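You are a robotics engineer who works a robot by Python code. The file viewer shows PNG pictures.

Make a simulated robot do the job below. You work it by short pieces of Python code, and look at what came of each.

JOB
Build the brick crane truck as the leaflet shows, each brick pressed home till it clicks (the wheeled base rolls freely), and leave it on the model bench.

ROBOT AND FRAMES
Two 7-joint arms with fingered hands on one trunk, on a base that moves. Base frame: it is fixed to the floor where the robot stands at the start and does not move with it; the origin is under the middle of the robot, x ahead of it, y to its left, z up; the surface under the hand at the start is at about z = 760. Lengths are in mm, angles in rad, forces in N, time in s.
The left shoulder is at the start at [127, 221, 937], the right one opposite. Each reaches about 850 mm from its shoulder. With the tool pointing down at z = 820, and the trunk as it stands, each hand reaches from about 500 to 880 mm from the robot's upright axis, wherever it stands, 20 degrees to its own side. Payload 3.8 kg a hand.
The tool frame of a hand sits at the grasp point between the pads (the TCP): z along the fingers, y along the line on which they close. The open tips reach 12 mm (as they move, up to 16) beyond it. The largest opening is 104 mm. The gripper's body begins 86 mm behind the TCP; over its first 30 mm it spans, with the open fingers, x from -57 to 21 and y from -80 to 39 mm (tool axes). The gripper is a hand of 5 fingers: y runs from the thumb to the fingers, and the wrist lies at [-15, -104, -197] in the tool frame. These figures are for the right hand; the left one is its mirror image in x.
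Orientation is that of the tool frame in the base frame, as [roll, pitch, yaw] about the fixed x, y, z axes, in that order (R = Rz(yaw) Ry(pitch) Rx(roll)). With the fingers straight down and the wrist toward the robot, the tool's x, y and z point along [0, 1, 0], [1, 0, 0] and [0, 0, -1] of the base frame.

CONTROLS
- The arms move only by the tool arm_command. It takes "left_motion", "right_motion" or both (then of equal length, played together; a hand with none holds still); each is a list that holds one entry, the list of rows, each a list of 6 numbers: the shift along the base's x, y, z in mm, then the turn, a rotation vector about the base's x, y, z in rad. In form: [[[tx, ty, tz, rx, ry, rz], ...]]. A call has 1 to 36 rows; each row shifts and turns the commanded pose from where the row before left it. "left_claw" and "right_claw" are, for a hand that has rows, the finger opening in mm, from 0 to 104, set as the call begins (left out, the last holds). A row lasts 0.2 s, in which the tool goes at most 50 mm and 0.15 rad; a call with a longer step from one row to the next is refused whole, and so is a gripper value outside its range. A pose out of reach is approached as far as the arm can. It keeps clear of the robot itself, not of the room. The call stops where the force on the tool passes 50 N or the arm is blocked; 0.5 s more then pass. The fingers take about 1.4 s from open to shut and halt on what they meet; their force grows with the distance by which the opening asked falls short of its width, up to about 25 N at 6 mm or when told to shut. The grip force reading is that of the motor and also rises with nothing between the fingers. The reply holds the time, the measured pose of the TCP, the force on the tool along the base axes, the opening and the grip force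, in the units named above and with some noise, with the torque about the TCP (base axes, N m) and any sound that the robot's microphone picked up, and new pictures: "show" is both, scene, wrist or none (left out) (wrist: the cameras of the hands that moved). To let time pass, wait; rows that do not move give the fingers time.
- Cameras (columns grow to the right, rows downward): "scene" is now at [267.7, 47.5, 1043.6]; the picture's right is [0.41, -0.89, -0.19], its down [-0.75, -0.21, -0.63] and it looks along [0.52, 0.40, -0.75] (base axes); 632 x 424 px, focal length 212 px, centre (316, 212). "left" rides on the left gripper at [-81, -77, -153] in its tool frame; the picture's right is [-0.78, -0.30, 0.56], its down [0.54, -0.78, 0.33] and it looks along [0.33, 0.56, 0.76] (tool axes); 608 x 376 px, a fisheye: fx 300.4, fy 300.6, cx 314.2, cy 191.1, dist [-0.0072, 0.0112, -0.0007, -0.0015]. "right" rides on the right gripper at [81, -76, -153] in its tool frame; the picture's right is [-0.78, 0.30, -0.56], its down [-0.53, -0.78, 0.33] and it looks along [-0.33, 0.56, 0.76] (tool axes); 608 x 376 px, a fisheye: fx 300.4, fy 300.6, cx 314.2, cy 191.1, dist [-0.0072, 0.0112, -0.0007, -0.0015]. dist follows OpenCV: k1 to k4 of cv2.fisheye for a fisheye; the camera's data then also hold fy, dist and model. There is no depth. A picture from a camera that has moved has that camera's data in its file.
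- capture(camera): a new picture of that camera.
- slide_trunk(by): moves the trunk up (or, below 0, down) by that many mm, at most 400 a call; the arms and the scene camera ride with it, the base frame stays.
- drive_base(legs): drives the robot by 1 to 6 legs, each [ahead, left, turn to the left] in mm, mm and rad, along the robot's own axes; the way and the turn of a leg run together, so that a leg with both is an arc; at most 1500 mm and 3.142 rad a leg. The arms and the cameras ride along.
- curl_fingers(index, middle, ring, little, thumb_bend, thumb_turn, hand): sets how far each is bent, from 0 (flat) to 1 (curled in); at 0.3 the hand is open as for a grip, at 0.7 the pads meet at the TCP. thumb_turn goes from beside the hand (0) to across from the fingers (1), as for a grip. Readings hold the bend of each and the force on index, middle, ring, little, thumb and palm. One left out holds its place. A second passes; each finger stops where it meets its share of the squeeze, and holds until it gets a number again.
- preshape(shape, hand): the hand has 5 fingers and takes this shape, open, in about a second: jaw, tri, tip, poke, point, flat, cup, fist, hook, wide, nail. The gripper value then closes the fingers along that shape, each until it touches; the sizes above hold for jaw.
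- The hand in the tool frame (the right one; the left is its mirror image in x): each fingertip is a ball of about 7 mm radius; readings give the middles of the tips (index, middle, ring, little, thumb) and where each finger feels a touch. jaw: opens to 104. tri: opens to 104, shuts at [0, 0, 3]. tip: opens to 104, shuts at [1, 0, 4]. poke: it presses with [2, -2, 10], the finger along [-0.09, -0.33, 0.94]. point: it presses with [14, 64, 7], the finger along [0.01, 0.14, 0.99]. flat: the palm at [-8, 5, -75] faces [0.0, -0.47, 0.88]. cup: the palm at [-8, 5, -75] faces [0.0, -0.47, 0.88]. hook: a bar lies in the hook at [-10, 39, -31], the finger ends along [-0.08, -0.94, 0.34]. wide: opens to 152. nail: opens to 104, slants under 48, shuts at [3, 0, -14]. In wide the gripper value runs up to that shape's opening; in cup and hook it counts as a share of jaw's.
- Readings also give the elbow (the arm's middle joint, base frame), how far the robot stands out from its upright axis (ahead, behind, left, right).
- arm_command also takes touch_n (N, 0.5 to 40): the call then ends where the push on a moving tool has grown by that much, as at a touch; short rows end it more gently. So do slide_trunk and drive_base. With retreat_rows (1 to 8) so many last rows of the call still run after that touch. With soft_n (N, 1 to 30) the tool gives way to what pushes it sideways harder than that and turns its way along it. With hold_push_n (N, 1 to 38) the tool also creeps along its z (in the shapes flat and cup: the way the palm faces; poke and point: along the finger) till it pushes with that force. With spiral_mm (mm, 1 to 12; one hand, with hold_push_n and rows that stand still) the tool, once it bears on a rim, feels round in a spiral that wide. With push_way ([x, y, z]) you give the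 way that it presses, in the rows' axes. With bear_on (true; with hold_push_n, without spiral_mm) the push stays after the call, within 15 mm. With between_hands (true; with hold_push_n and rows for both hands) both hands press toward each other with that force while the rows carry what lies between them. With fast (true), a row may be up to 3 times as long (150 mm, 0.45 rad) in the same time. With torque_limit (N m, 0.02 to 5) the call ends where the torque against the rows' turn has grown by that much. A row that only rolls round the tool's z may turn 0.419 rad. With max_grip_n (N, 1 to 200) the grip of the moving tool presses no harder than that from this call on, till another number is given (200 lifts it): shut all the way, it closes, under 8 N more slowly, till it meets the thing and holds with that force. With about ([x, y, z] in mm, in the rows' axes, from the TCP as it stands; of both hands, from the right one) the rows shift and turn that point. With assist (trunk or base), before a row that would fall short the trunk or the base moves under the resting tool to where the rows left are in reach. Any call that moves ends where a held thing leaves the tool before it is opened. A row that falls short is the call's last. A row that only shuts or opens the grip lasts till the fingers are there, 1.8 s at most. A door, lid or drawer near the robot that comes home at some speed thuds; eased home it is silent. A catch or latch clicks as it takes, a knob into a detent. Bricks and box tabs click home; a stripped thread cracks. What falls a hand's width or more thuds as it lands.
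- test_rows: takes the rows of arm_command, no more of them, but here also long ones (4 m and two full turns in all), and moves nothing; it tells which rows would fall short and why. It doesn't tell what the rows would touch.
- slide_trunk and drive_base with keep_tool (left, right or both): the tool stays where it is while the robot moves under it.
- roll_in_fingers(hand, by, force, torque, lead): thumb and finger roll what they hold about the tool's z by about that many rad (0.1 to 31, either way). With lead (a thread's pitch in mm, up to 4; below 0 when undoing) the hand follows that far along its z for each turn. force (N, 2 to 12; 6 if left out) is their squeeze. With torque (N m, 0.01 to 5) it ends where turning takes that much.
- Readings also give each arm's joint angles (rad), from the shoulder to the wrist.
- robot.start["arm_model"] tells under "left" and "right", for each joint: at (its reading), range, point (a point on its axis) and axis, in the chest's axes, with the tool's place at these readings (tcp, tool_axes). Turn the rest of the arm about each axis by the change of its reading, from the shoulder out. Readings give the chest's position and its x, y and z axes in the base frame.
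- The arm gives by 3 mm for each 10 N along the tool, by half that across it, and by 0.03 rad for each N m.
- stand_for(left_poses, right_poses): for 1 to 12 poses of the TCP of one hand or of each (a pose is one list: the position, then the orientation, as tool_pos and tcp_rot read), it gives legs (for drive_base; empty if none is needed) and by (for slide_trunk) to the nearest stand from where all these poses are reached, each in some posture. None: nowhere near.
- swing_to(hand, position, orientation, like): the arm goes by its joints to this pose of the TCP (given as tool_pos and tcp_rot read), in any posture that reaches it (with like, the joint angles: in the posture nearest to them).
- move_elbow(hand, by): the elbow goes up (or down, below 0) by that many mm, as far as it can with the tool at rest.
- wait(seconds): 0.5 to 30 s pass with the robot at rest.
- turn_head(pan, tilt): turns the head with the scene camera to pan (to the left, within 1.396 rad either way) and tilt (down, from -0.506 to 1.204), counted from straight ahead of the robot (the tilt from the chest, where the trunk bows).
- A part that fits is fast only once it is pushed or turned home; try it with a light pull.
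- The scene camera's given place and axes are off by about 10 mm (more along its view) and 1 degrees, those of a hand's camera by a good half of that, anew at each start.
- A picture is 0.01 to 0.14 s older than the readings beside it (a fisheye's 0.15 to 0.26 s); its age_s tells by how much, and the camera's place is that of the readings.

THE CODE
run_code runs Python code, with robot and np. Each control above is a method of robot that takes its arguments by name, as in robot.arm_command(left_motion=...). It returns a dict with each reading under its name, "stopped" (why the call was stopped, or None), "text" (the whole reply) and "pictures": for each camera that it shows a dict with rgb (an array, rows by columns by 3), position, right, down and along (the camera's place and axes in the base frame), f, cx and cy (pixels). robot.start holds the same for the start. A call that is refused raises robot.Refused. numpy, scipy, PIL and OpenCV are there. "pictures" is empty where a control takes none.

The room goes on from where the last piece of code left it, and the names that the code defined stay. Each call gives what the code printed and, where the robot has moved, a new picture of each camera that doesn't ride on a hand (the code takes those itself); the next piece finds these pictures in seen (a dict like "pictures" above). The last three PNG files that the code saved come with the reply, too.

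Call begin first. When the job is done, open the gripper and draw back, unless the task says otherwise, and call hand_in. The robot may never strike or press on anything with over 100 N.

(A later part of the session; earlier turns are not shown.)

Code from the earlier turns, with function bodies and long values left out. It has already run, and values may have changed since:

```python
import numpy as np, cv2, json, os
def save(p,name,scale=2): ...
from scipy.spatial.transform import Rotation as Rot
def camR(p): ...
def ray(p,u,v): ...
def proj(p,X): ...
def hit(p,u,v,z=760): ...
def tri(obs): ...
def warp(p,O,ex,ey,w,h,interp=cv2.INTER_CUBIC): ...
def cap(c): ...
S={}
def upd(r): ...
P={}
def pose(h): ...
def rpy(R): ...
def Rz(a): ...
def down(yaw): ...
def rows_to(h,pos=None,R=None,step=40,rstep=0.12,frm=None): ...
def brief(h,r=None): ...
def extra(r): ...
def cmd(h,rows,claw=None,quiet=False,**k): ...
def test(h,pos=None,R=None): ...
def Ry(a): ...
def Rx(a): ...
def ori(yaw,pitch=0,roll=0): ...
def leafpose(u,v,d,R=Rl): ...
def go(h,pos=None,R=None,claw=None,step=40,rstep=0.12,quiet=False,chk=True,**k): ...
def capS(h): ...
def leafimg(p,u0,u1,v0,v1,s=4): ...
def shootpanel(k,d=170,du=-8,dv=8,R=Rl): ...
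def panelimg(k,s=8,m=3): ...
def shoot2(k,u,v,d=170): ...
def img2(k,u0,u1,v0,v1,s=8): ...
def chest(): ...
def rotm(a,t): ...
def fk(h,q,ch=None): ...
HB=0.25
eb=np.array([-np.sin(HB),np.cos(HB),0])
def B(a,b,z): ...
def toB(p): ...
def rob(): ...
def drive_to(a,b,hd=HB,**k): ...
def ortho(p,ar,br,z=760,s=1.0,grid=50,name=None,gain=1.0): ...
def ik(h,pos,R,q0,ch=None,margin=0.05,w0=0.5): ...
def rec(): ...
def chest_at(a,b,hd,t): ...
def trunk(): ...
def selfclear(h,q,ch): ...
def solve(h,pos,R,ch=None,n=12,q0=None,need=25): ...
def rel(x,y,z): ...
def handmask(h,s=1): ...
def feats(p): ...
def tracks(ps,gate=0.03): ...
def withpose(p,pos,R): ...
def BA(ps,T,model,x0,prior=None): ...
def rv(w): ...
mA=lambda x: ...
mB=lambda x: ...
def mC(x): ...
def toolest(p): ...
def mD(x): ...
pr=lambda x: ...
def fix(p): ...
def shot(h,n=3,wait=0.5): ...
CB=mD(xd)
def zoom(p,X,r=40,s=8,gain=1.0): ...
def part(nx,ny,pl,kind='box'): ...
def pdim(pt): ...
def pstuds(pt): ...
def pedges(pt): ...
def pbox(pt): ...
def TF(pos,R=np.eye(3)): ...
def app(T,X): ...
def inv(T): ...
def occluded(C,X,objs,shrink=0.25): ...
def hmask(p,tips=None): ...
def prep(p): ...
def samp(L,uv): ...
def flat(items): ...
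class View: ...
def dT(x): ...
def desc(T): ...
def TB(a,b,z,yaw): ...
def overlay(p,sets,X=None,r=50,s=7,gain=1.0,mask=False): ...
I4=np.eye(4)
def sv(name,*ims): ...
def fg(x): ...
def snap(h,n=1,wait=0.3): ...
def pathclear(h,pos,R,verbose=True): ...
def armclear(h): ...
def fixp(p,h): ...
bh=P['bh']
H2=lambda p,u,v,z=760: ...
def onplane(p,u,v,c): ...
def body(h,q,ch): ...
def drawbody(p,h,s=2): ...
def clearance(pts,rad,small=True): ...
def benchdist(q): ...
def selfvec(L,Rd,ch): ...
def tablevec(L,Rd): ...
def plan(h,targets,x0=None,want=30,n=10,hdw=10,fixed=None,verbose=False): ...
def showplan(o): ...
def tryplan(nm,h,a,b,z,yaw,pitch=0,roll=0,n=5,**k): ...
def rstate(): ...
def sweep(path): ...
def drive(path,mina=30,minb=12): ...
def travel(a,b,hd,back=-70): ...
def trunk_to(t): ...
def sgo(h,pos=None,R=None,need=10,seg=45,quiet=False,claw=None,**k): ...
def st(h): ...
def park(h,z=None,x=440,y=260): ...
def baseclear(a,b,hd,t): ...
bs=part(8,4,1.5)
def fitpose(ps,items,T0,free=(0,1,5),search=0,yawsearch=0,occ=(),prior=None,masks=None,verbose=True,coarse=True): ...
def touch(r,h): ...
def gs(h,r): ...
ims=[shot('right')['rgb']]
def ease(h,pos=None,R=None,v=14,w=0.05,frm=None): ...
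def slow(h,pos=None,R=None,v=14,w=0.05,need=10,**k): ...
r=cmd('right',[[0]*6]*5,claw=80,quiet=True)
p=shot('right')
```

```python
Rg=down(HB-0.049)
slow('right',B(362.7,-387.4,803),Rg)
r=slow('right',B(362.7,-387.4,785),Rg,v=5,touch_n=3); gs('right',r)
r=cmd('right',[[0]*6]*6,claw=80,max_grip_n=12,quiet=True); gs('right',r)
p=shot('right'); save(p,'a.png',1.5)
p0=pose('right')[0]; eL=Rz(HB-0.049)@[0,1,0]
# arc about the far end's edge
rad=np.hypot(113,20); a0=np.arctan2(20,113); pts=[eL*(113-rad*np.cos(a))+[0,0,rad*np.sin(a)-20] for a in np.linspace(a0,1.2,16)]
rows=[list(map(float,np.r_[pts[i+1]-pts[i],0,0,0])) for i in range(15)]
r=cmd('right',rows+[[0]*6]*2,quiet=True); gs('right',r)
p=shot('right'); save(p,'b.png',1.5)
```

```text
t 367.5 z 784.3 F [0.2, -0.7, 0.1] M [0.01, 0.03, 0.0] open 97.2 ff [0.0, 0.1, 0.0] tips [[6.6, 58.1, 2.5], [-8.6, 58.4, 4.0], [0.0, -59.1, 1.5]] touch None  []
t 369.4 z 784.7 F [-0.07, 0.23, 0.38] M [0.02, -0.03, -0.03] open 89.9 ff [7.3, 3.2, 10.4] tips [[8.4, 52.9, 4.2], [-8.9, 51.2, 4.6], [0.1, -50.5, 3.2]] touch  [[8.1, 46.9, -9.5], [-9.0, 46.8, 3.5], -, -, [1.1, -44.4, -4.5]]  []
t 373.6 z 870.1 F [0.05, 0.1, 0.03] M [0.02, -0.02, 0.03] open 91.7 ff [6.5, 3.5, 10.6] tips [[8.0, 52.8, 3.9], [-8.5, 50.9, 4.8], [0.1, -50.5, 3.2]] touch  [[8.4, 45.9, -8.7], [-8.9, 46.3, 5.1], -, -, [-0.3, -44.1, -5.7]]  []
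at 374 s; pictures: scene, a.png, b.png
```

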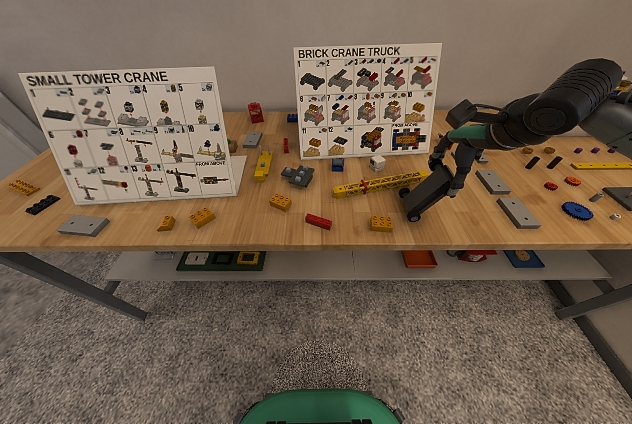

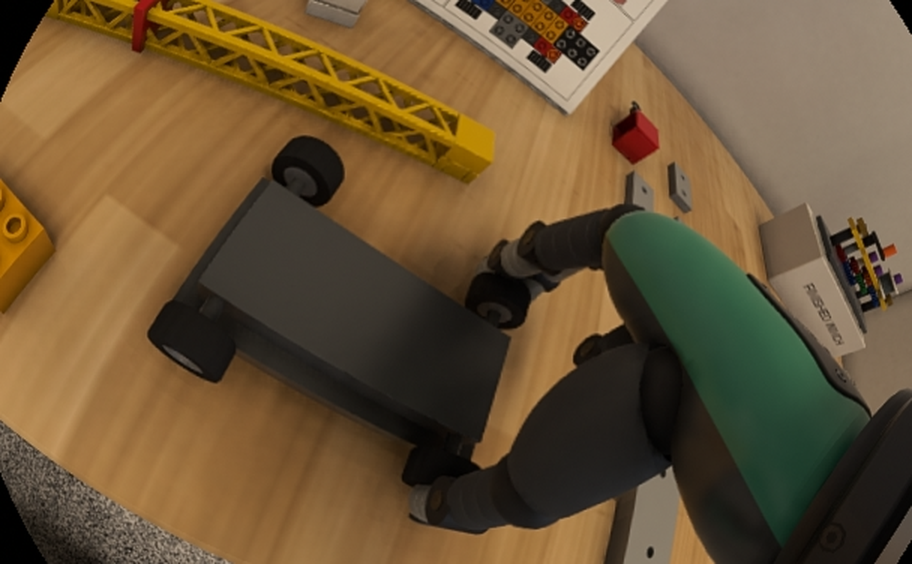

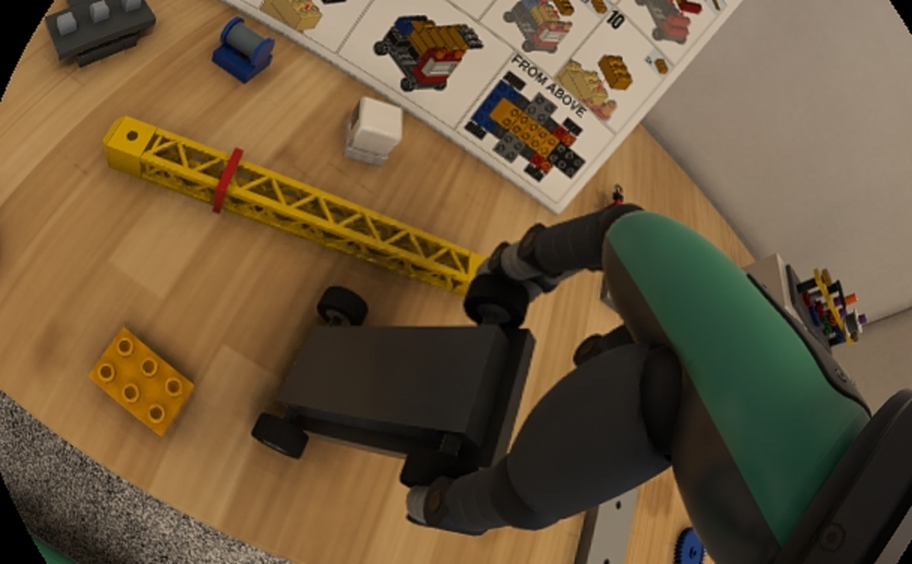

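```python
print(toB(pose('right')[0]))
r=slow('right',B(367,-303,884),v=4); gs('right',r)
r=slow('right',B(365,-370,884),v=6); r=upd(robot.wait(seconds=2)); gs('right',r)
upd(robot.preshape(shape='poke',hand='left')); print(S['left_fingertips'])
Rp=ori(HB-np.pi/2-0.03,1.0)
sgo('left',B(330,100,1000),ori(HB-0.8,0.3),quiet=True)
sgo('left',B(355,-220,900),Rp)
sgo('left',B(355,-310,830),Rp)
p=shot('left'); P['fl']=p; save(p,'a.png')
```

```text
[ 367.772 -316.735  870.4  ]
t 376.1 z 885.0 F [0.0, 0.5, -1.1] M [0.0, -0.01, 0.02] open 90.2 ff [6.3, 3.2, 10.0] tips [[8.6, 52.7, 4.8], [-7.6, 51.6, 4.5], [0.0, -50.7, 3.3]] touch  [[7.9, 46.2, -8.5], [-9.1, 45.7, 5.3], -, -, [0.8, -45.0, -3.7]]  []
t 381.5 z 884.0 F [-0.06, 0.14, -0.79] M [0.01, -0.02, 0.02] open 92.6 ff [6.5, 2.9, 10.2] tips [[8.3, 53.1, 4.1], [-8.2, 51.1, 5.3], [1.6, -51.2, 2.8]] touch  [[7.5, 46.1, -8.4], [-9.3, 46.0, 5.8], -, -, [1.4, -43.6, -4.8]]  []
[[-2.1, 1.5, 4.0], [9.2, -4.4, -42.0], [24.8, -6.7, -48.9], [37.1, -8.8, -55.3], [-12.2, 0.3, -36.1]]
left [ 356.12 -218.08  899.8 ] yaw -1.6011 tilt -0.009,-0.994 clear (172, 22) F [-1.2, -0.3, -0.6] open 0.0 grip 0.2 q [ 1.03  0.06 -0.7   1.19  2.02 -0.97 -1.35]
left [ 354.38 -307.33  828.4 ] yaw -1.5958 tilt 0.000,-1.005 clear (195, 23) F [-0.3, -0.2, -0.1] open 0.0 grip 0.1 q [ 1.15 -0.18 -0.9   0.7   2.33 -0.91 -1.75]
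at 390 s; pictures: scene, a.png
```

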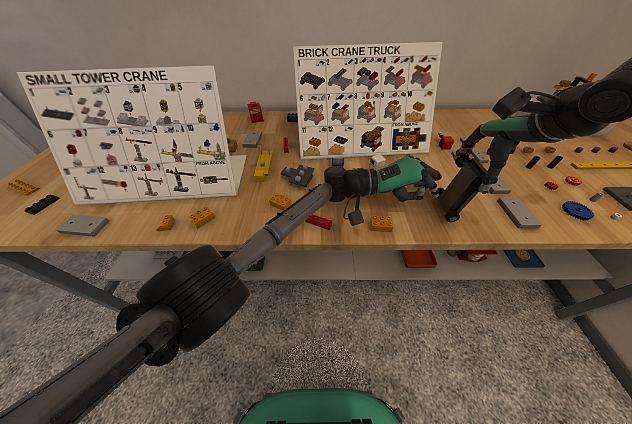

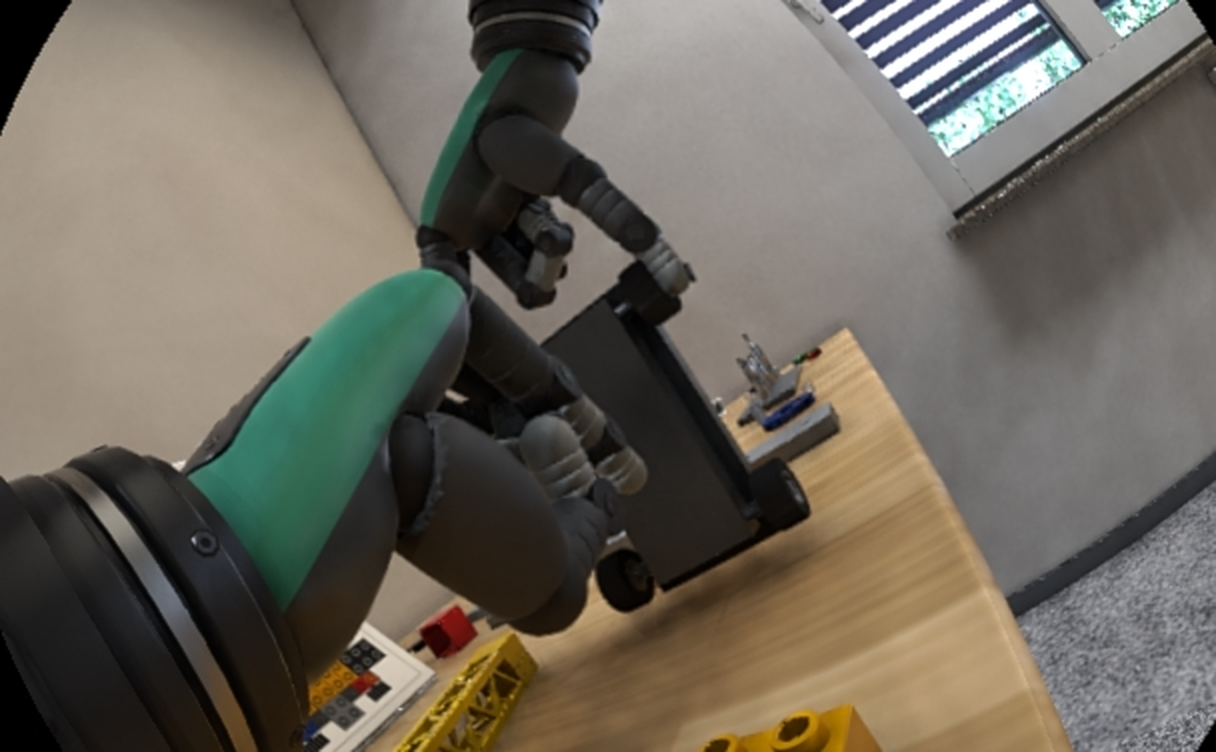

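```python
slow('left',B(360,-330,802),ori(HB-np.pi/2-0.03,0.9),v=6); st('left')
r=slow('right',B(365,-318,884),v=3); gs('right',r); print(S['left_finger forces'])
p=shot('left'); save(p,'a.png',1.5)
r=slow('right',B(365,-314,862),v=3); gs('right',r); print(S['left_finger forces'])
p=shot('left'); save(p,'b.png',1.5)
```

```text
left [ 359.78 -333.89  802.3 ] yaw -1.5981 tilt 0.002,-0.903 clear (188, 23) F [-0.3, 1.4, 1.1] open 0.0 grip 0.1 q [ 1.3  -0.37 -1.01  0.29  2.46 -0.97 -1.88]
t 396.4 z 884.2 F [0.5, -0.5, -0.1] M [-0.01, -0.03, -0.01] open 92.7 ff [6.5, 3.1, 10.5] tips [[8.1, 52.0, 4.9], [-8.2, 51.1, 5.3], [0.2, -50.3, 2.9]] touch  [[7.2, 46.0, -8.6], [-9.2, 45.8, 6.3], -, -, [0.0, -45.4, -6.3]]  []
[0.1, 0.9, 0.0, 0.0, 0.0, 0.1]
right pos [431.7, -215.0, 861.7] rpy [3.134, -0.001, 1.771] F [-0.6, -1.0, 0.4] open 77.5 grip 0.1 t 399.9 STOP: stopped in row 11 (right hand): the held thing left the tool; the commanded pose is now the measured one ["right joints allow a turn about the tool's z of: [2.443, -3.316]", 'stops so far: 1', 'stopped in row 11 (right hand): the held thing left the tool; the commanded pose is now the measured one']
Traceback (most recent call last):
  File "code58", line 5, in <module>
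    r=slow('right',B(365,-314,862),v=3); gs('right',r); print(S['left_finger forces'])
  File "code55", line 22, in slow
    raise RuntimeError(r['stopped'])
RuntimeError: stopped in row 11 (right hand): the held thing left the tool; the commanded pose is now the measured one
at 400 s; pictures: scene, a.png
```

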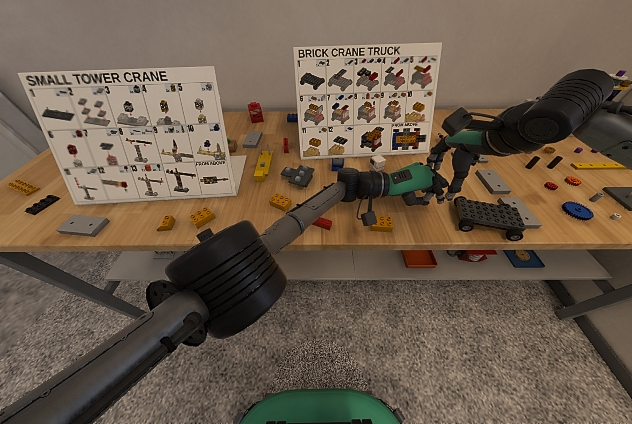

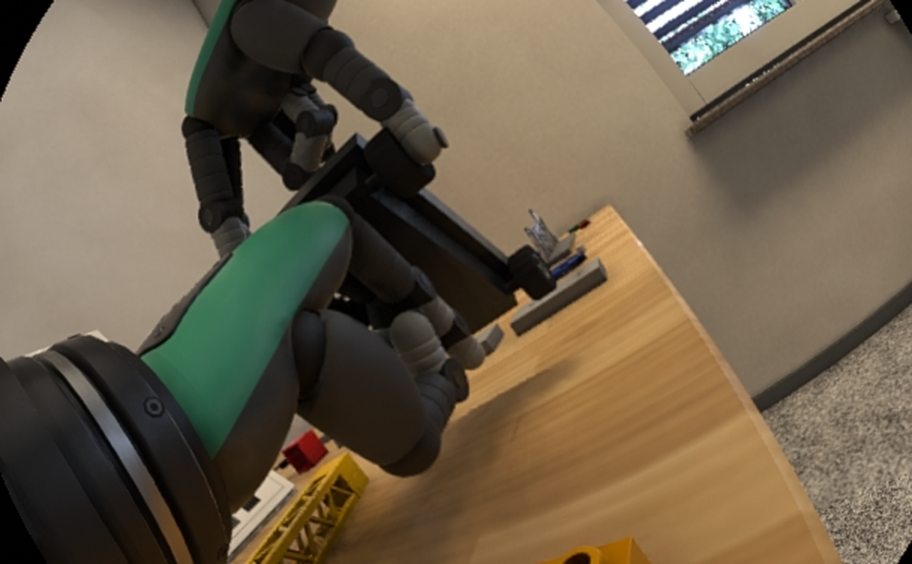

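```python
sgo('left',B(350,-200,900),ori(HB-1.4,0.7),quiet=True); sgo('left',rel(400,330,1080),down(HB-0.2),quiet=True)
sgo('right',B(350,-500,900),down(HB),quiet=True)
p=shot('right'); P['u4']=p; save(p,'a.png')
sv('b.png',ortho(p,(240,560),(-620,-370),z=770,s=2.5,grid=20,gain=1.3),ortho(CB[10] if False else bh,(240,560),(-620,-370),z=770,s=2.5,grid=20,gain=1.3)[:, :10],ortho(P['self'],(240,560),(-620,-370),z=770,s=2.5,grid=20,gain=1.3))
```

```text
at 408 s; pictures: scene, a.png, b.png
```

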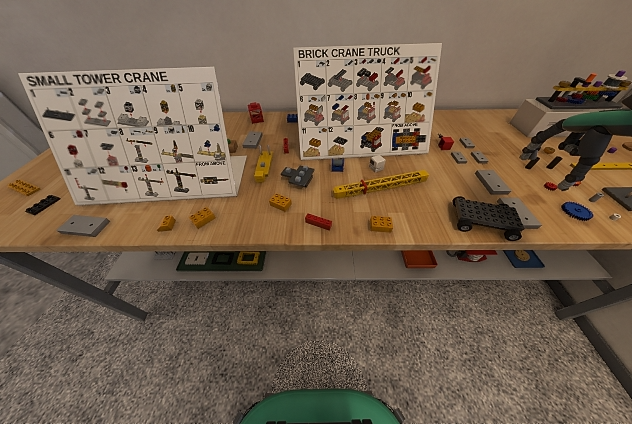

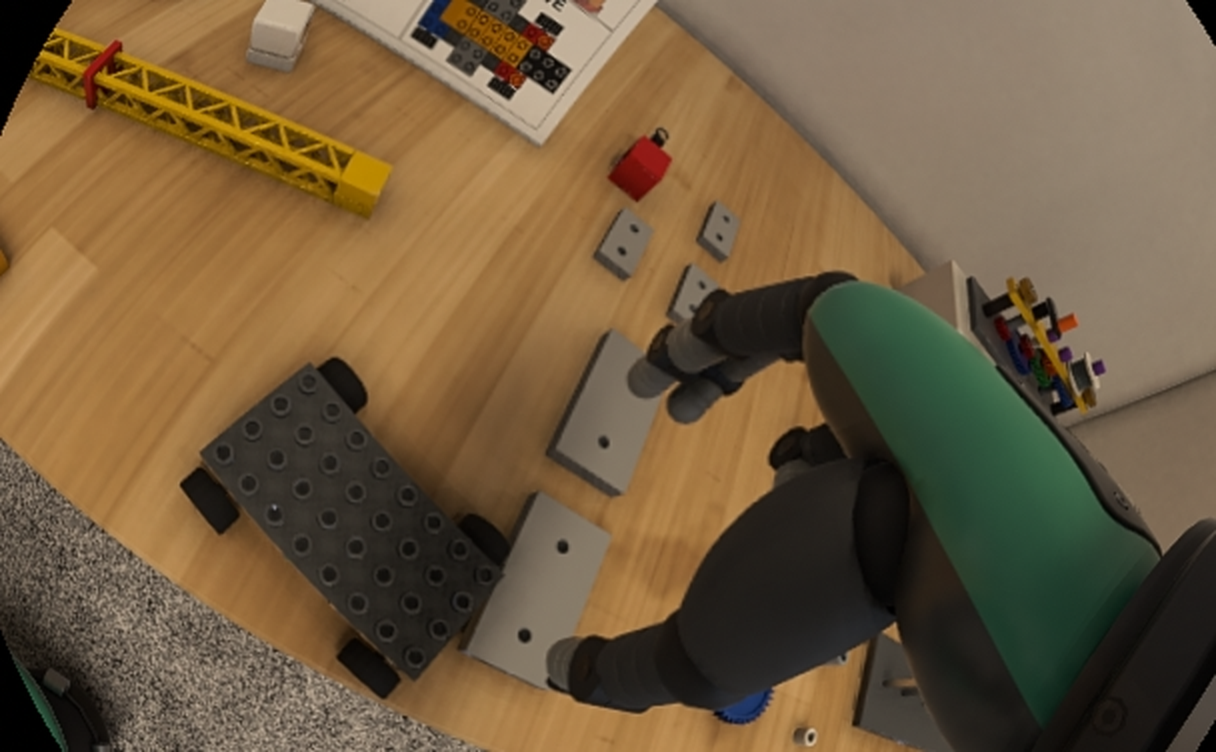

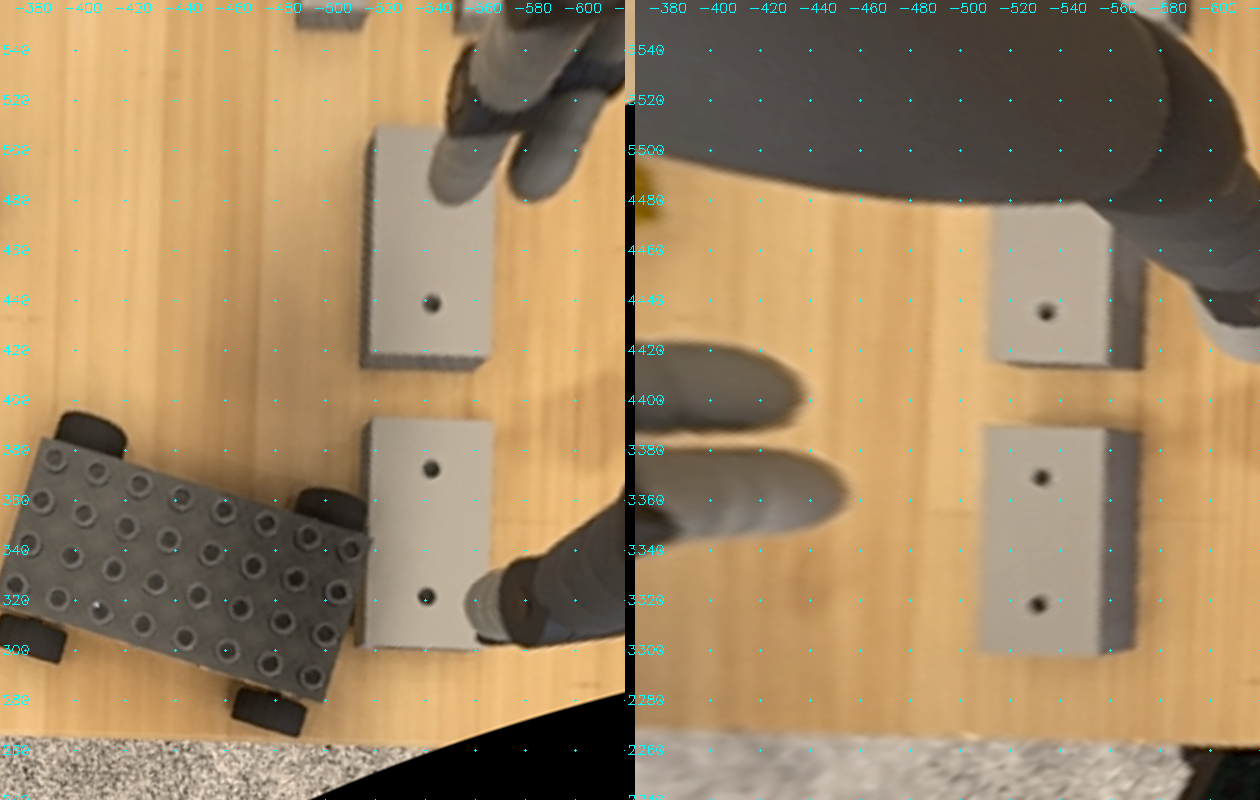

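```python
ZB=782.1
Tb=fitpose([p],[(bs,I4)],TB(329,-441,ZB,1.27),search=6,yawsearch=0.05); 
def yawof(T): return np.arctan2(T[1,0],T[0,0])
cmd('right',[[0]*6]*2,claw=84,quiet=True)
slow('right',np.r_[Tb[:2,3],830],down(yawof(Tb)-np.pi/2),v=20)
p=shot('right'); Tb=fitpose([p],[(bs,I4)],Tb); fitpose([p],[(bs,I4)],Tb,free=(0,1,2,5))
r=slow('right',np.r_[Tb[:2,3],790.5],down(yawof(Tb)-np.pi/2),v=6,touch_n=3); gs('right',r)
r=cmd('right',[[0]*6]*6,claw=50,max_grip_n=12,quiet=True); gs('right',r)
r=slow('right',pose('right')[0]+[0,0,6],v=2); gs('right',r)
r=slow('right',B(378,-350,796),down(HB-0.03),v=6,w=0.03); gs('right',r)
r=cmd('right',[[0,0,-1,0,0,0]]*9,touch_n=1.5,quiet=True); gs('right',r)
r=cmd('right',[[0]*6]*5,claw=80,quiet=True)
slow('right',pose('right')[0]+[0,0,40])
p=shot('right'); Tb=fitpose([p],[(bs,I4)],TB(378,-350,ZB,np.pi/2-0.03),search=5); fitpose([p],[(bs,I4)],Tb,free=range(6))
sv('a.png',overlay(p,[([(bs,I4)],Tb)],r=120,s=4,gain=1.7))
```

```text
fit [ 328.18 -441.4   782.1 ] yaw 1.2718 tilt 0.000,0.000 q [1.51] n [1356]
fit [ 327.88 -440.79  782.1 ] yaw 1.2715 tilt 0.000,0.000 q [1.53] n [1141]
fit [ 327.75 -440.56  782.68] yaw 1.2715 tilt 0.000,0.000 q [1.54] n [1139]
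t 414.1 z 790.2 F [0.1, 0.1, -0.3] M [-0.02, 0.01, 0.0] open 84.3 ff [0.0, 0.1, 0.1] tips [[8.9, 49.6, 3.3], [-8.0, 49.2, 4.4], [0.0, -50.4, 3.3]] touch None  []
t 416.3 z 790.1 F [-0.21, -0.01, -0.01] M [-0.01, 0.0, 0.02] open 57.4 ff [5.7, 6.3, 11.8] tips [[9.4, 37.3, 3.8], [-9.3, 35.7, 3.8], [-0.2, -36.7, 2.2]] touch  [[9.5, 31.5, 3.3], [-9.1, 32.0, 3.5], -, -, [0.2, -32.8, 2.7]]  []
t 417.9 z 795.7 F [-0.8, -0.2, -1.5] M [-0.02, 0.04, -0.01] open 57.4 ff [5.7, 6.3, 11.9] tips [[9.4, 37.3, 3.8], [-9.3, 35.7, 3.8], [-0.2, -36.7, 2.2]] touch  [[8.3, 32.5, 3.5], [-9.2, 32.2, 3.6], -, -, [-0.5, -32.0, 2.9]]  []
t 422.2 z 796.4 F [0.2, 0.1, -1.5] M [-0.02, 0.01, -0.06] open 57.4 ff [5.6, 6.2, 11.9] tips [[9.4, 37.3, 3.8], [-9.3, 35.7, 3.8], [-0.2, -36.7, 2.2]] touch  [[9.6, 31.9, 4.1], [-8.4, 32.4, 3.9], -, -, [0.7, -32.3, 3.1]]  []
right pos [453.4, -244.2, 790.7] rpy [3.14, -0.001, 1.785] F [-0.6, -0.5, -0.9] open 58.3 grip 11.7 t 424.5 STOP: stopped in row 9 (right hand): the force on the tool changed by as much as was asked; the commanded pose now lies on the row's line, as far along as the tool got ['right_touch: [[6.8, 33.0, 3.6], [-9.7, 30.7, 4.8], -, -, [0.9, -32.2, 3.3]]', "right joints allow a turn about the tool's z of: [2.618, -3.142]", 'stops so far: 1', "stopped in row 9 (right hand): the force on the tool changed by as much as was asked; the commanded pose now lies on the row's line, as far along as the tool got"]
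t 424.5 z 790.7 F [-0.6, -0.5, -0.9] M [0.02, 0.0, -0.03] open 58.3 ff [5.9, 6.0, 12.0] tips [[7.9, 35.4, 3.9], [-9.3, 35.7, 3.8], [0.2, -36.4, 3.8]] touch  [[6.8, 33.0, 3.6], [-9.7, 30.7, 4.8], -, -, [0.9, -32.2, 3.3]] stopped in row 9 (right hand): the force on the tool changed by as much as was asked; the commanded pose now lies on the row's line, as far along as the tool got ["stopped in row 9 (right hand): the force on the tool changed by as much as was asked; the commanded pose now lies on the row's line, as far along as the tool got"]
fit [ 378.68 -349.14  782.1 ] yaw 1.5245 tilt 0.000,0.000 q [1.51] n [1143]
fit [ 378.52 -348.95  782.66] yaw 1.5250 tilt -0.004,-0.001 q [1.53] n [1142]
at 428 s; pictures: scene, a.png
```

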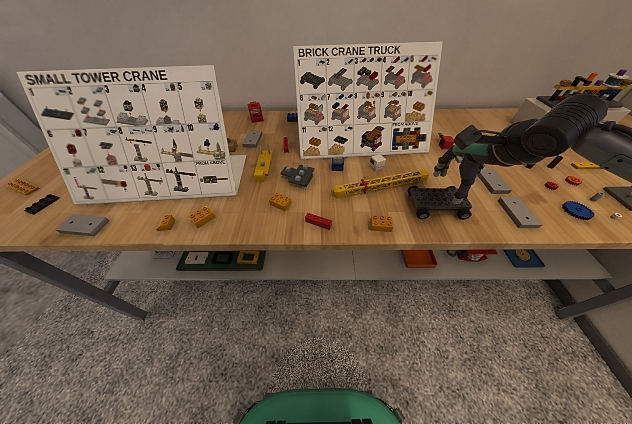

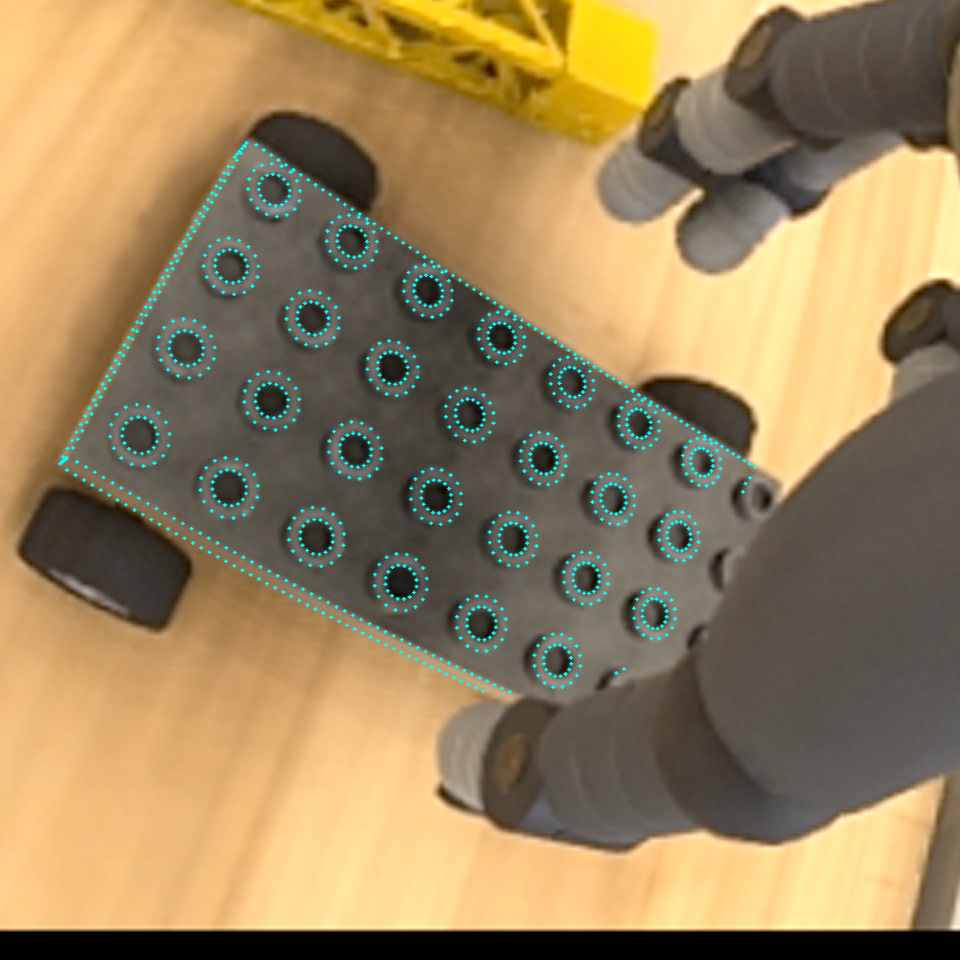

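```python
ZB=782.6; Tb[2,3]=ZB
park('right'); park('left'); 
travel(-170,880,0); upd(robot.turn_head(pan=-0.1,tilt=0.6))
sgo('right',B(430,690,900),down(HB))
p=shot('right'); P['pl1']=p; save(p,'a.png'); ortho(p,(330,640),(600,900),z=766,s=2.5,grid=20,name='b.png')
```

```text
stand [-162.3   880.11   -0.01  151.  ] sweep 230 279
right [431.45 689.7  901.3 ] yaw 0.0002 tilt -0.005,0.005 clear (61, 33) F [0.2, 0.3, 0.8] open 81.2 grip 0.1 q [ 1.41  0.85 -0.98  1.86  0.9  -1.48  0.82]
at 449 s; pictures: scene, a.png, b.png
```

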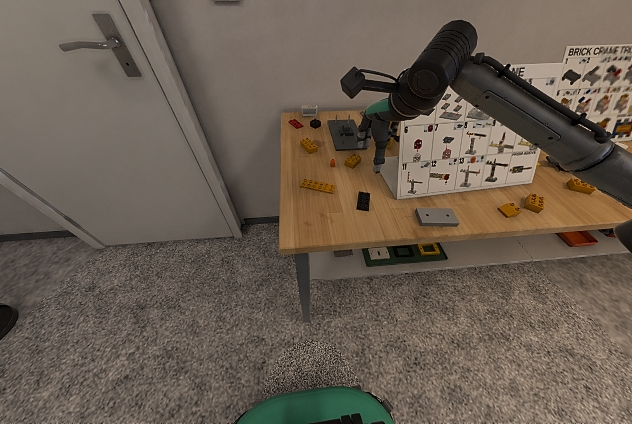

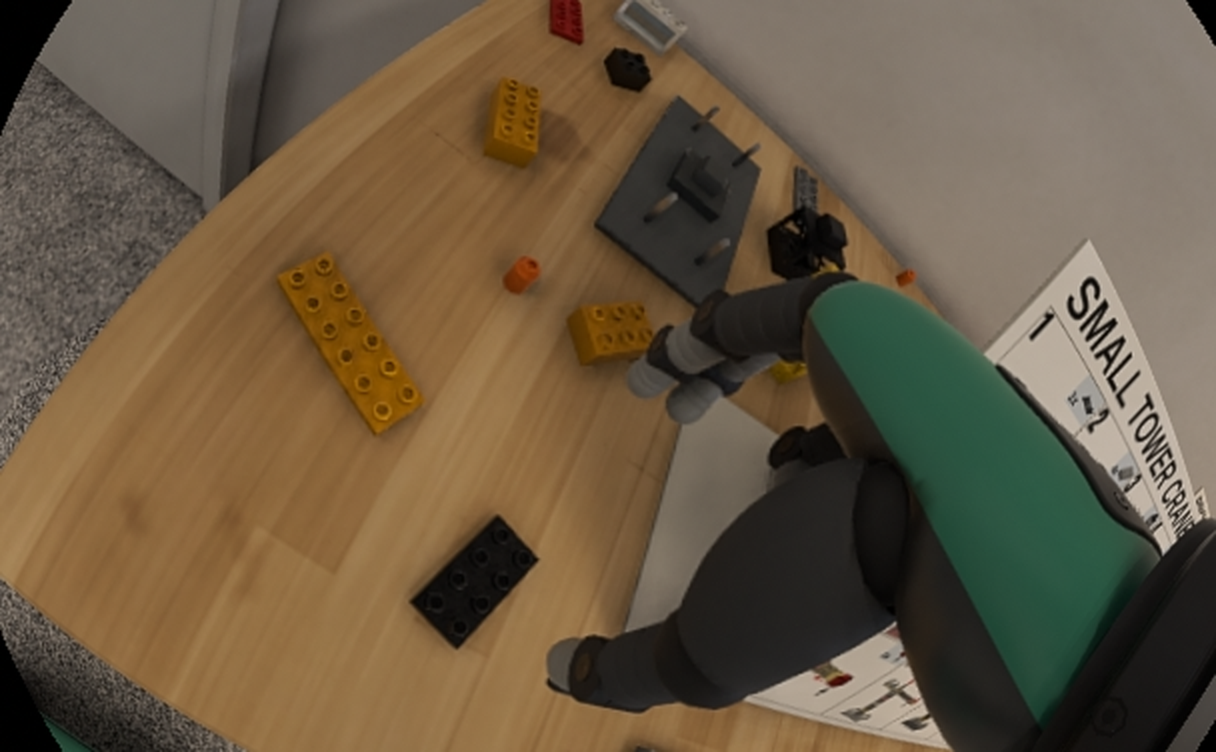

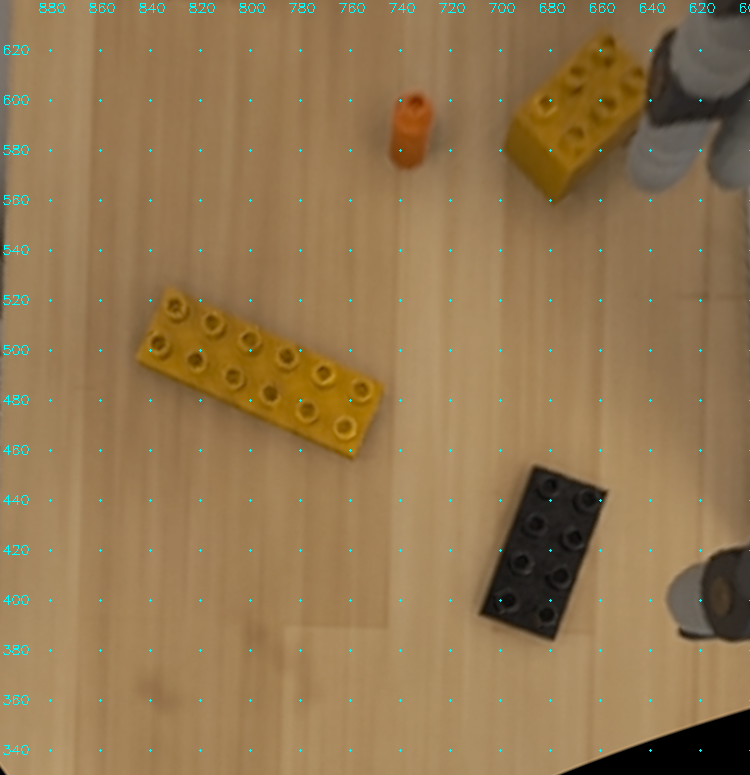

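```python
p26=part(6,2,1); p24=part(4,2,1); p23=part(3,2,1); b22=part(2,2,3)
_extra=extra
def extra(r): return [l for l in _extra(r) if not any(k in l for k in('_touch','mean force','joints allow','stops so far','stopped in'))]
def cmd(h,rows,claw=None,quiet=False,**k):
    a={h+'_motion':[rows]}
    if claw is not None: a[h+'_claw']=claw
    r=upd(robot.arm_command(**a,**k))
    if r['stopped'] and not('touch_n' in k and 'as was asked' in r['stopped']): print('STOP',r['stopped'])
    if extra(r): print(extra(r))
    if not quiet: gs(h,r)
    return r
def gs(h,r): 
    t=np.array(S[h+'_fingertips']); print(f"t{S['clock']} {toB(pose(h)[0]).round(1)} F{r.get(h+'_mean force',S[h+'_wrist_force'])} M{S[h+'_moment']} open {S[h+'_opening']} ff{[S[h+'_finger forces'][i] for i in(0,1,4)]} touch{touch(r,h)}".replace(', ',',').replace('-,-,',''),'TOUCHSTOP' if r['stopped'] else '')
def slow(h,pos=None,R=None,v=14,w=0.05,need=10,**k):
    p0,R0=pose(h); pos=p0 if pos is None else np.array(pos,float); R=R0 if R is None else R
    c=pathclear(h,pos,R)
    if c[0]<need: raise RuntimeError(f'predicted clearance {c}')
    wv=Rot.from_matrix(R@R0.T).as_rotvec(); n=int(np.ceil(max(np.linalg.norm(pos-p0)/(v*31 if c[0]>60 else min(60,v*31)),np.linalg.norm(wv)/(w*31),1e-6)))
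    for t in np.linspace(0,1,n+1)[1:]:
        pi,Ri=p0+t*(pos-p0),rv(wv*t)@R0
        if n>1 and pathclear(h,pi,Ri)[0]<need: raise RuntimeError(f'clearance ahead {pathclear(h,pi,Ri)}')
        rows=ease(h,pi,Ri,v,w); tt=robot.test_rows(**{h+'_motion':[rows]})['text'].split('\n')[0]
        if not tt.startswith('every'): raise RuntimeError(tt)
        r=cmd(h,rows,quiet=True,**k)
        if r['stopped']:
            if 'touch_n' in k and 'as was asked' in r['stopped']: return r
            raise RuntimeError(r['stopped'])
    return r
def toolT(p): return TF(*p['tool'])
Typ=fitpose([p],[(p26,I4)],TB(490,796,760,1.15),search=5,yawsearch=0.05)
Tkp=fitpose([p],[(p24,I4)],TB(419,682,760,-0.34),search=5,yawsearch=0.05)
sgo('right',np.r_[Typ[:2,3],800],down(yawof(Typ)-np.pi/2),claw=46)
p=shot('right'); Typ=fitpose([p],[(p26,I4)],Typ); print(S['right_fingertips'])
slow('right',np.r_[Typ[:2,3],777],down(yawof(Typ)-np.pi/2),v=8)
r=cmd('right',[[0,0,-1,0,0,0]]*12,touch_n=2); r=cmd('right',[[0]*6]*3); print(S['right_fingertips'])
r=cmd('right',[[0]*6]*6,claw=20,max_grip_n=10); print(S['right_fingertips'])
r=cmd('right',[[0,0,1,0,0,0]]*3+[[0,0,2,0,0,0]]*4+[[0]*6]*2); print(S['right_fingertips'])
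p=shot('right'); Th=fitpose([p],[(p26,I4)],Typ@TF([0,0,11]),free=range(6)); print('in hand',(inv(toolT(p))@Th)[:3,3])
sv('a.png',overlay(p,[([(p26,I4)],Th)],r=100,s=5,mask=True))
```

```text
fit [491.32 795.77 760.  ] yaw 1.1484 tilt 0.000,0.000 q [1.58] n [636]
fit [419.06 682.34 760.  ] yaw -0.3465 tilt 0.000,0.000 q [1.74] n [448]
right [493.25 796.32 797.7 ] yaw -0.4248 tilt 0.001,-0.006 clear (132, 27) F [0.0, 0.2, 0.4] open 46.4 grip 0.1 q [ 1.4   0.35 -1.18  1.4   0.51 -1.56  1.31]
fit [491.92 796.   760.  ] yaw 1.1496 tilt 0.000,0.000 q [1.64] n [491]
[[9.3, 30.5, 4.2], [-9.4, 30.3, 4.3], [-24.6, -6.3, -55.0], [-35.5, -8.5, -61.4], [0.7, -30.8, 3.1]]
t456.1 [491.4 796.4 771. ] F[0.2,-0.5,0.5] M[0.02,-0.03,0.01] open 45.8 ff[1.0,0.2,0.1] touch [[12.7,31.0,12.9],-,-] TOUCHSTOP
t457.2 [491.4 796.4 771. ] F[-0.14,0.02,1.36] M[0.0,0.0,0.03] open 45.8 ff[1.1,0.3,0.1] touch [[13.5,31.4,11.2],-,-] 
[[9.3, 30.5, 4.2], [-9.4, 30.3, 4.3], [-24.6, -6.3, -55.0], [-35.5, -8.5, -61.4], [0.7, -30.8, 3.1]]
t459.0 [490.1 796.4 772.1] F[-0.12,0.16,2.09] M[-0.03,0.01,-0.03] open 27.1 ff[2.0,1.7,4.2] touch [[8.2,15.6,5.7],[-8.3,16.5,5.8],[0.2,-16.2,5.5]] 
[[7.6, 21.1, 4.2], [-8.2, 21.3, 2.8], [-25.4, -5.4, -60.5], [-36.4, -7.2, -66.3], [0.2, -21.4, 2.3]]
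STOP stopped in row 8 (right hand): the held thing left the tool; the commanded pose is now the measured one
t461.0 [492.5 797.  781.9] F[-0.3,0.5,0.1] M[0.0,-0.01,-0.01] open 18.6 ff[0.0,0.0,0.0] touchNone TOUCHSTOP
[[8.2, 17.1, 4.1], [-8.0, 16.9, 3.7], [-25.1, -6.3, -54.8], [-37.0, -7.9, -62.0], [-0.1, -16.4, 3.6]]
fit [495.35 794.31 766.61] yaw 1.1119 tilt 0.091,0.164 q [0.45] n [331]
in hand [-1.701  4.198 15.403]
at 462 s; pictures: scene, a.png
```

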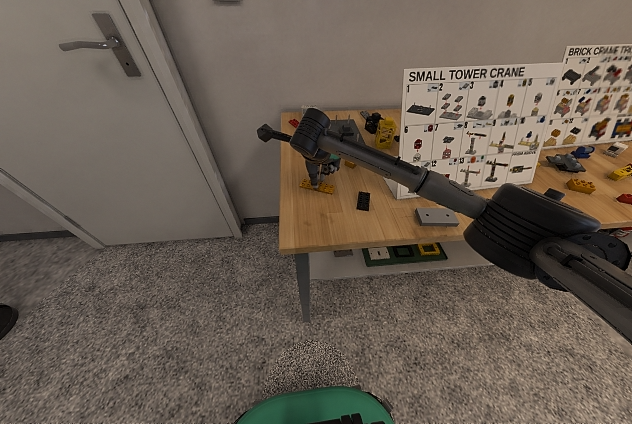

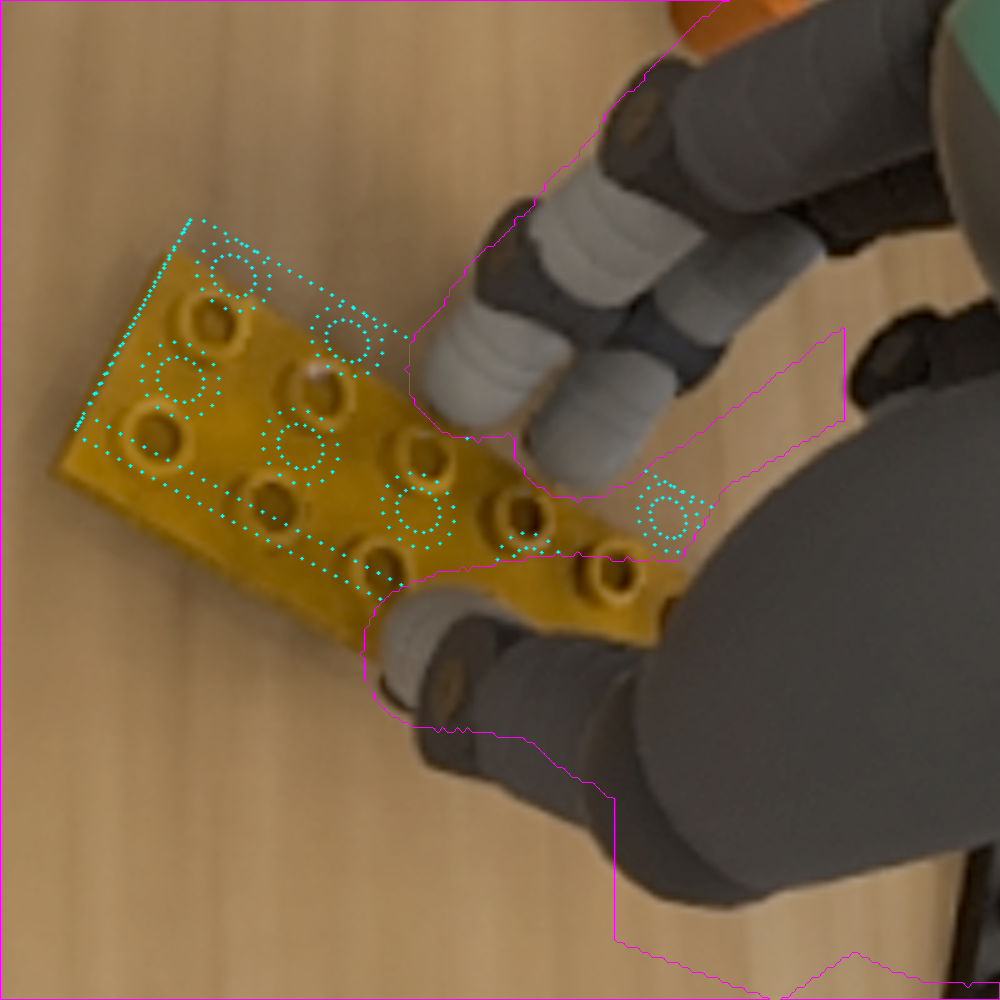

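```python
slow('right',pose('right')[0]+[0,0,35],v=8)
upd(robot.preshape(shape='nail',hand='right')); print(S['right_fingertips'],S['right_opening'])
for c in(80,66,48,42,32):
    cmd('right',[[0]*6]*5,claw=c,quiet=True); print(c,np.array(S['right_fingertips'])[[0,1,4]].tolist(),S['right_opening'])
cmd('right',[[0]*6]*5,claw=42,quiet=True)
p=shot('right'); Typ=fitpose([p],[(p26,I4)],Typ,search=4,yawsearch=0.05); save(p,'a.png')
sgo('left',B(470,960,800),ori(HB-1.6,0.9)) if False else None
```

```text
[[-0.3, 56.6, 2.9], [-9.1, -2.7, -44.7], [-25.1, -6.3, -54.8], [-37.0, -7.9, -62.0], [-0.5, -59.4, 2.2]] 95.7
80 [[0.2, 47.0, 4.2], [-8.7, -3.7, -47.3], [1.0, -48.2, 3.0]] 81.4
66 [[1.4, 26.9, -0.7], [-8.2, -2.9, -56.1], [1.6, -28.6, 0.7]] 68.9
48 [[1.4, 31.0, -12.7], [-9.6, -3.6, -46.7], [0.8, -31.4, -14.0]] 48.8
42 [[1.1, 27.5, -13.8], [-9.6, -3.6, -46.7], [1.0, -28.8, -14.2]] 42.8
32 [[2.1, 23.3, -13.4], [-9.6, -3.6, -46.7], [2.1, -24.0, -15.1]] 31.1
fit [490.81 797.7  760.  ] yaw 1.1317 tilt 0.000,0.000 q [1.68] n [521]
at 476 s; pictures: scene, a.png
```

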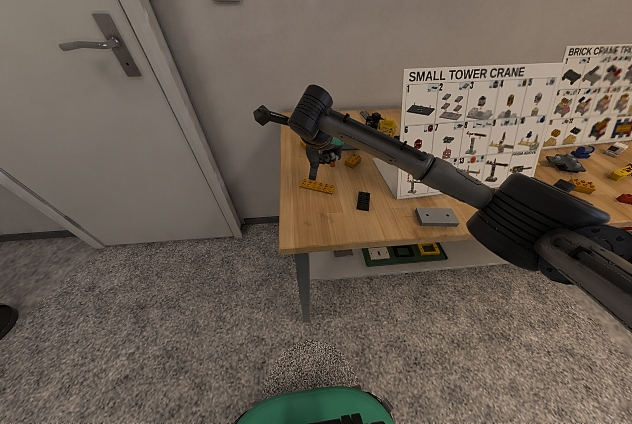

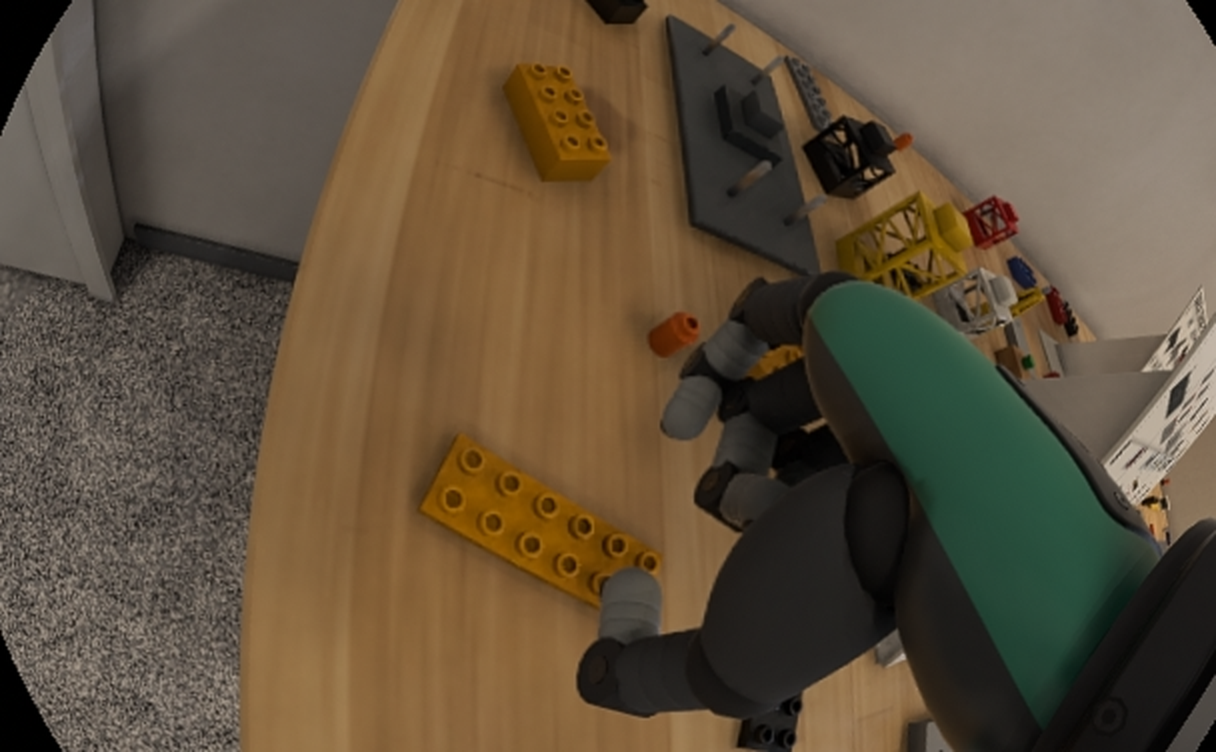

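```python
Rg=down(yawof(Typ)-np.pi/2); c=Typ[:3,3]-Rg@[1.8,0,0]
slow('right',np.r_[c[:2],759],Rg,v=6)
r=cmd('right',[[0]*6]*6,hold_push_n=3); print(S['right_fingertips'])
r=cmd('right',[[0]*6]*8,claw=0,max_grip_n=5,hold_push_n=3); print(S['right_fingertips'])
P['n0']=shot('right',wait=0)
r=cmd('right',[[0,0,2,0,0,0]]*2+[[0,0,4,0,0,0]]*2+[[0]*6]*2); print(S['right_fingertips'])
p=shot('right'); Th=fitpose([p],[(p26,I4)],Typ@TF([0,0,12]),free=range(6),search=3); print('in hand',(inv(toolT(p))@Th)[:3,3])
sv('a.png',overlay(P['n0'],[([(p26,I4)],Typ)],r=90,s=4),overlay(p,[([(p26,I4)],Th)],r=90,s=4))
```

```text
t480.2 [488.9 795.2 752.5] F[0.17,-0.17,1.23] M[-0.02,-0.05,0.02] open 42.8 ff[3.2,0.0,1.1] touch [[4.9,24.3,-7.2],-,[-3.1,-23.1,-6.8]] 
[[0.9, 28.0, -15.3], [-9.6, -3.6, -46.7], [-24.8, -6.8, -55.6], [-35.6, -8.3, -61.9], [0.6, -28.9, -15.0]]
t482.3 [487.9 795.8 753.5] F[0.29,-0.54,2.92] M[-0.02,-0.01,0.01] open 27.6 ff[6.0,0.0,5.8] touch [[2.5,15.8,-10.9],-,[-0.3,-16.1,-11.1]] 
[[2.9, 19.7, -14.2], [-8.4, -3.5, -57.0], [-25.0, -6.0, -62.5], [-36.2, -6.6, -69.1], [1.8, -22.5, -15.2]]
t483.6 [488.9 795.3 763.8] F[-0.18,-0.29,0.0] M[0.0,0.01,-0.01] open 27.1 ff[4.1,0.0,4.2] touch [[0.6,16.3,-10.6],-,[0.1,-15.7,-9.9]] 
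[[2.9, 19.7, -14.2], [-8.4, -3.5, -57.0], [-25.0, -6.0, -62.5], [-36.9, -5.8, -69.9], [1.8, -22.5, -15.2]]
fit [489.39 798.05 770.4 ] yaw 1.1399 tilt -0.004,0.056 q [1.33] n [369]
in hand [ 2.059 -0.446 -6.347]
at 484 s; pictures: scene, a.png
```

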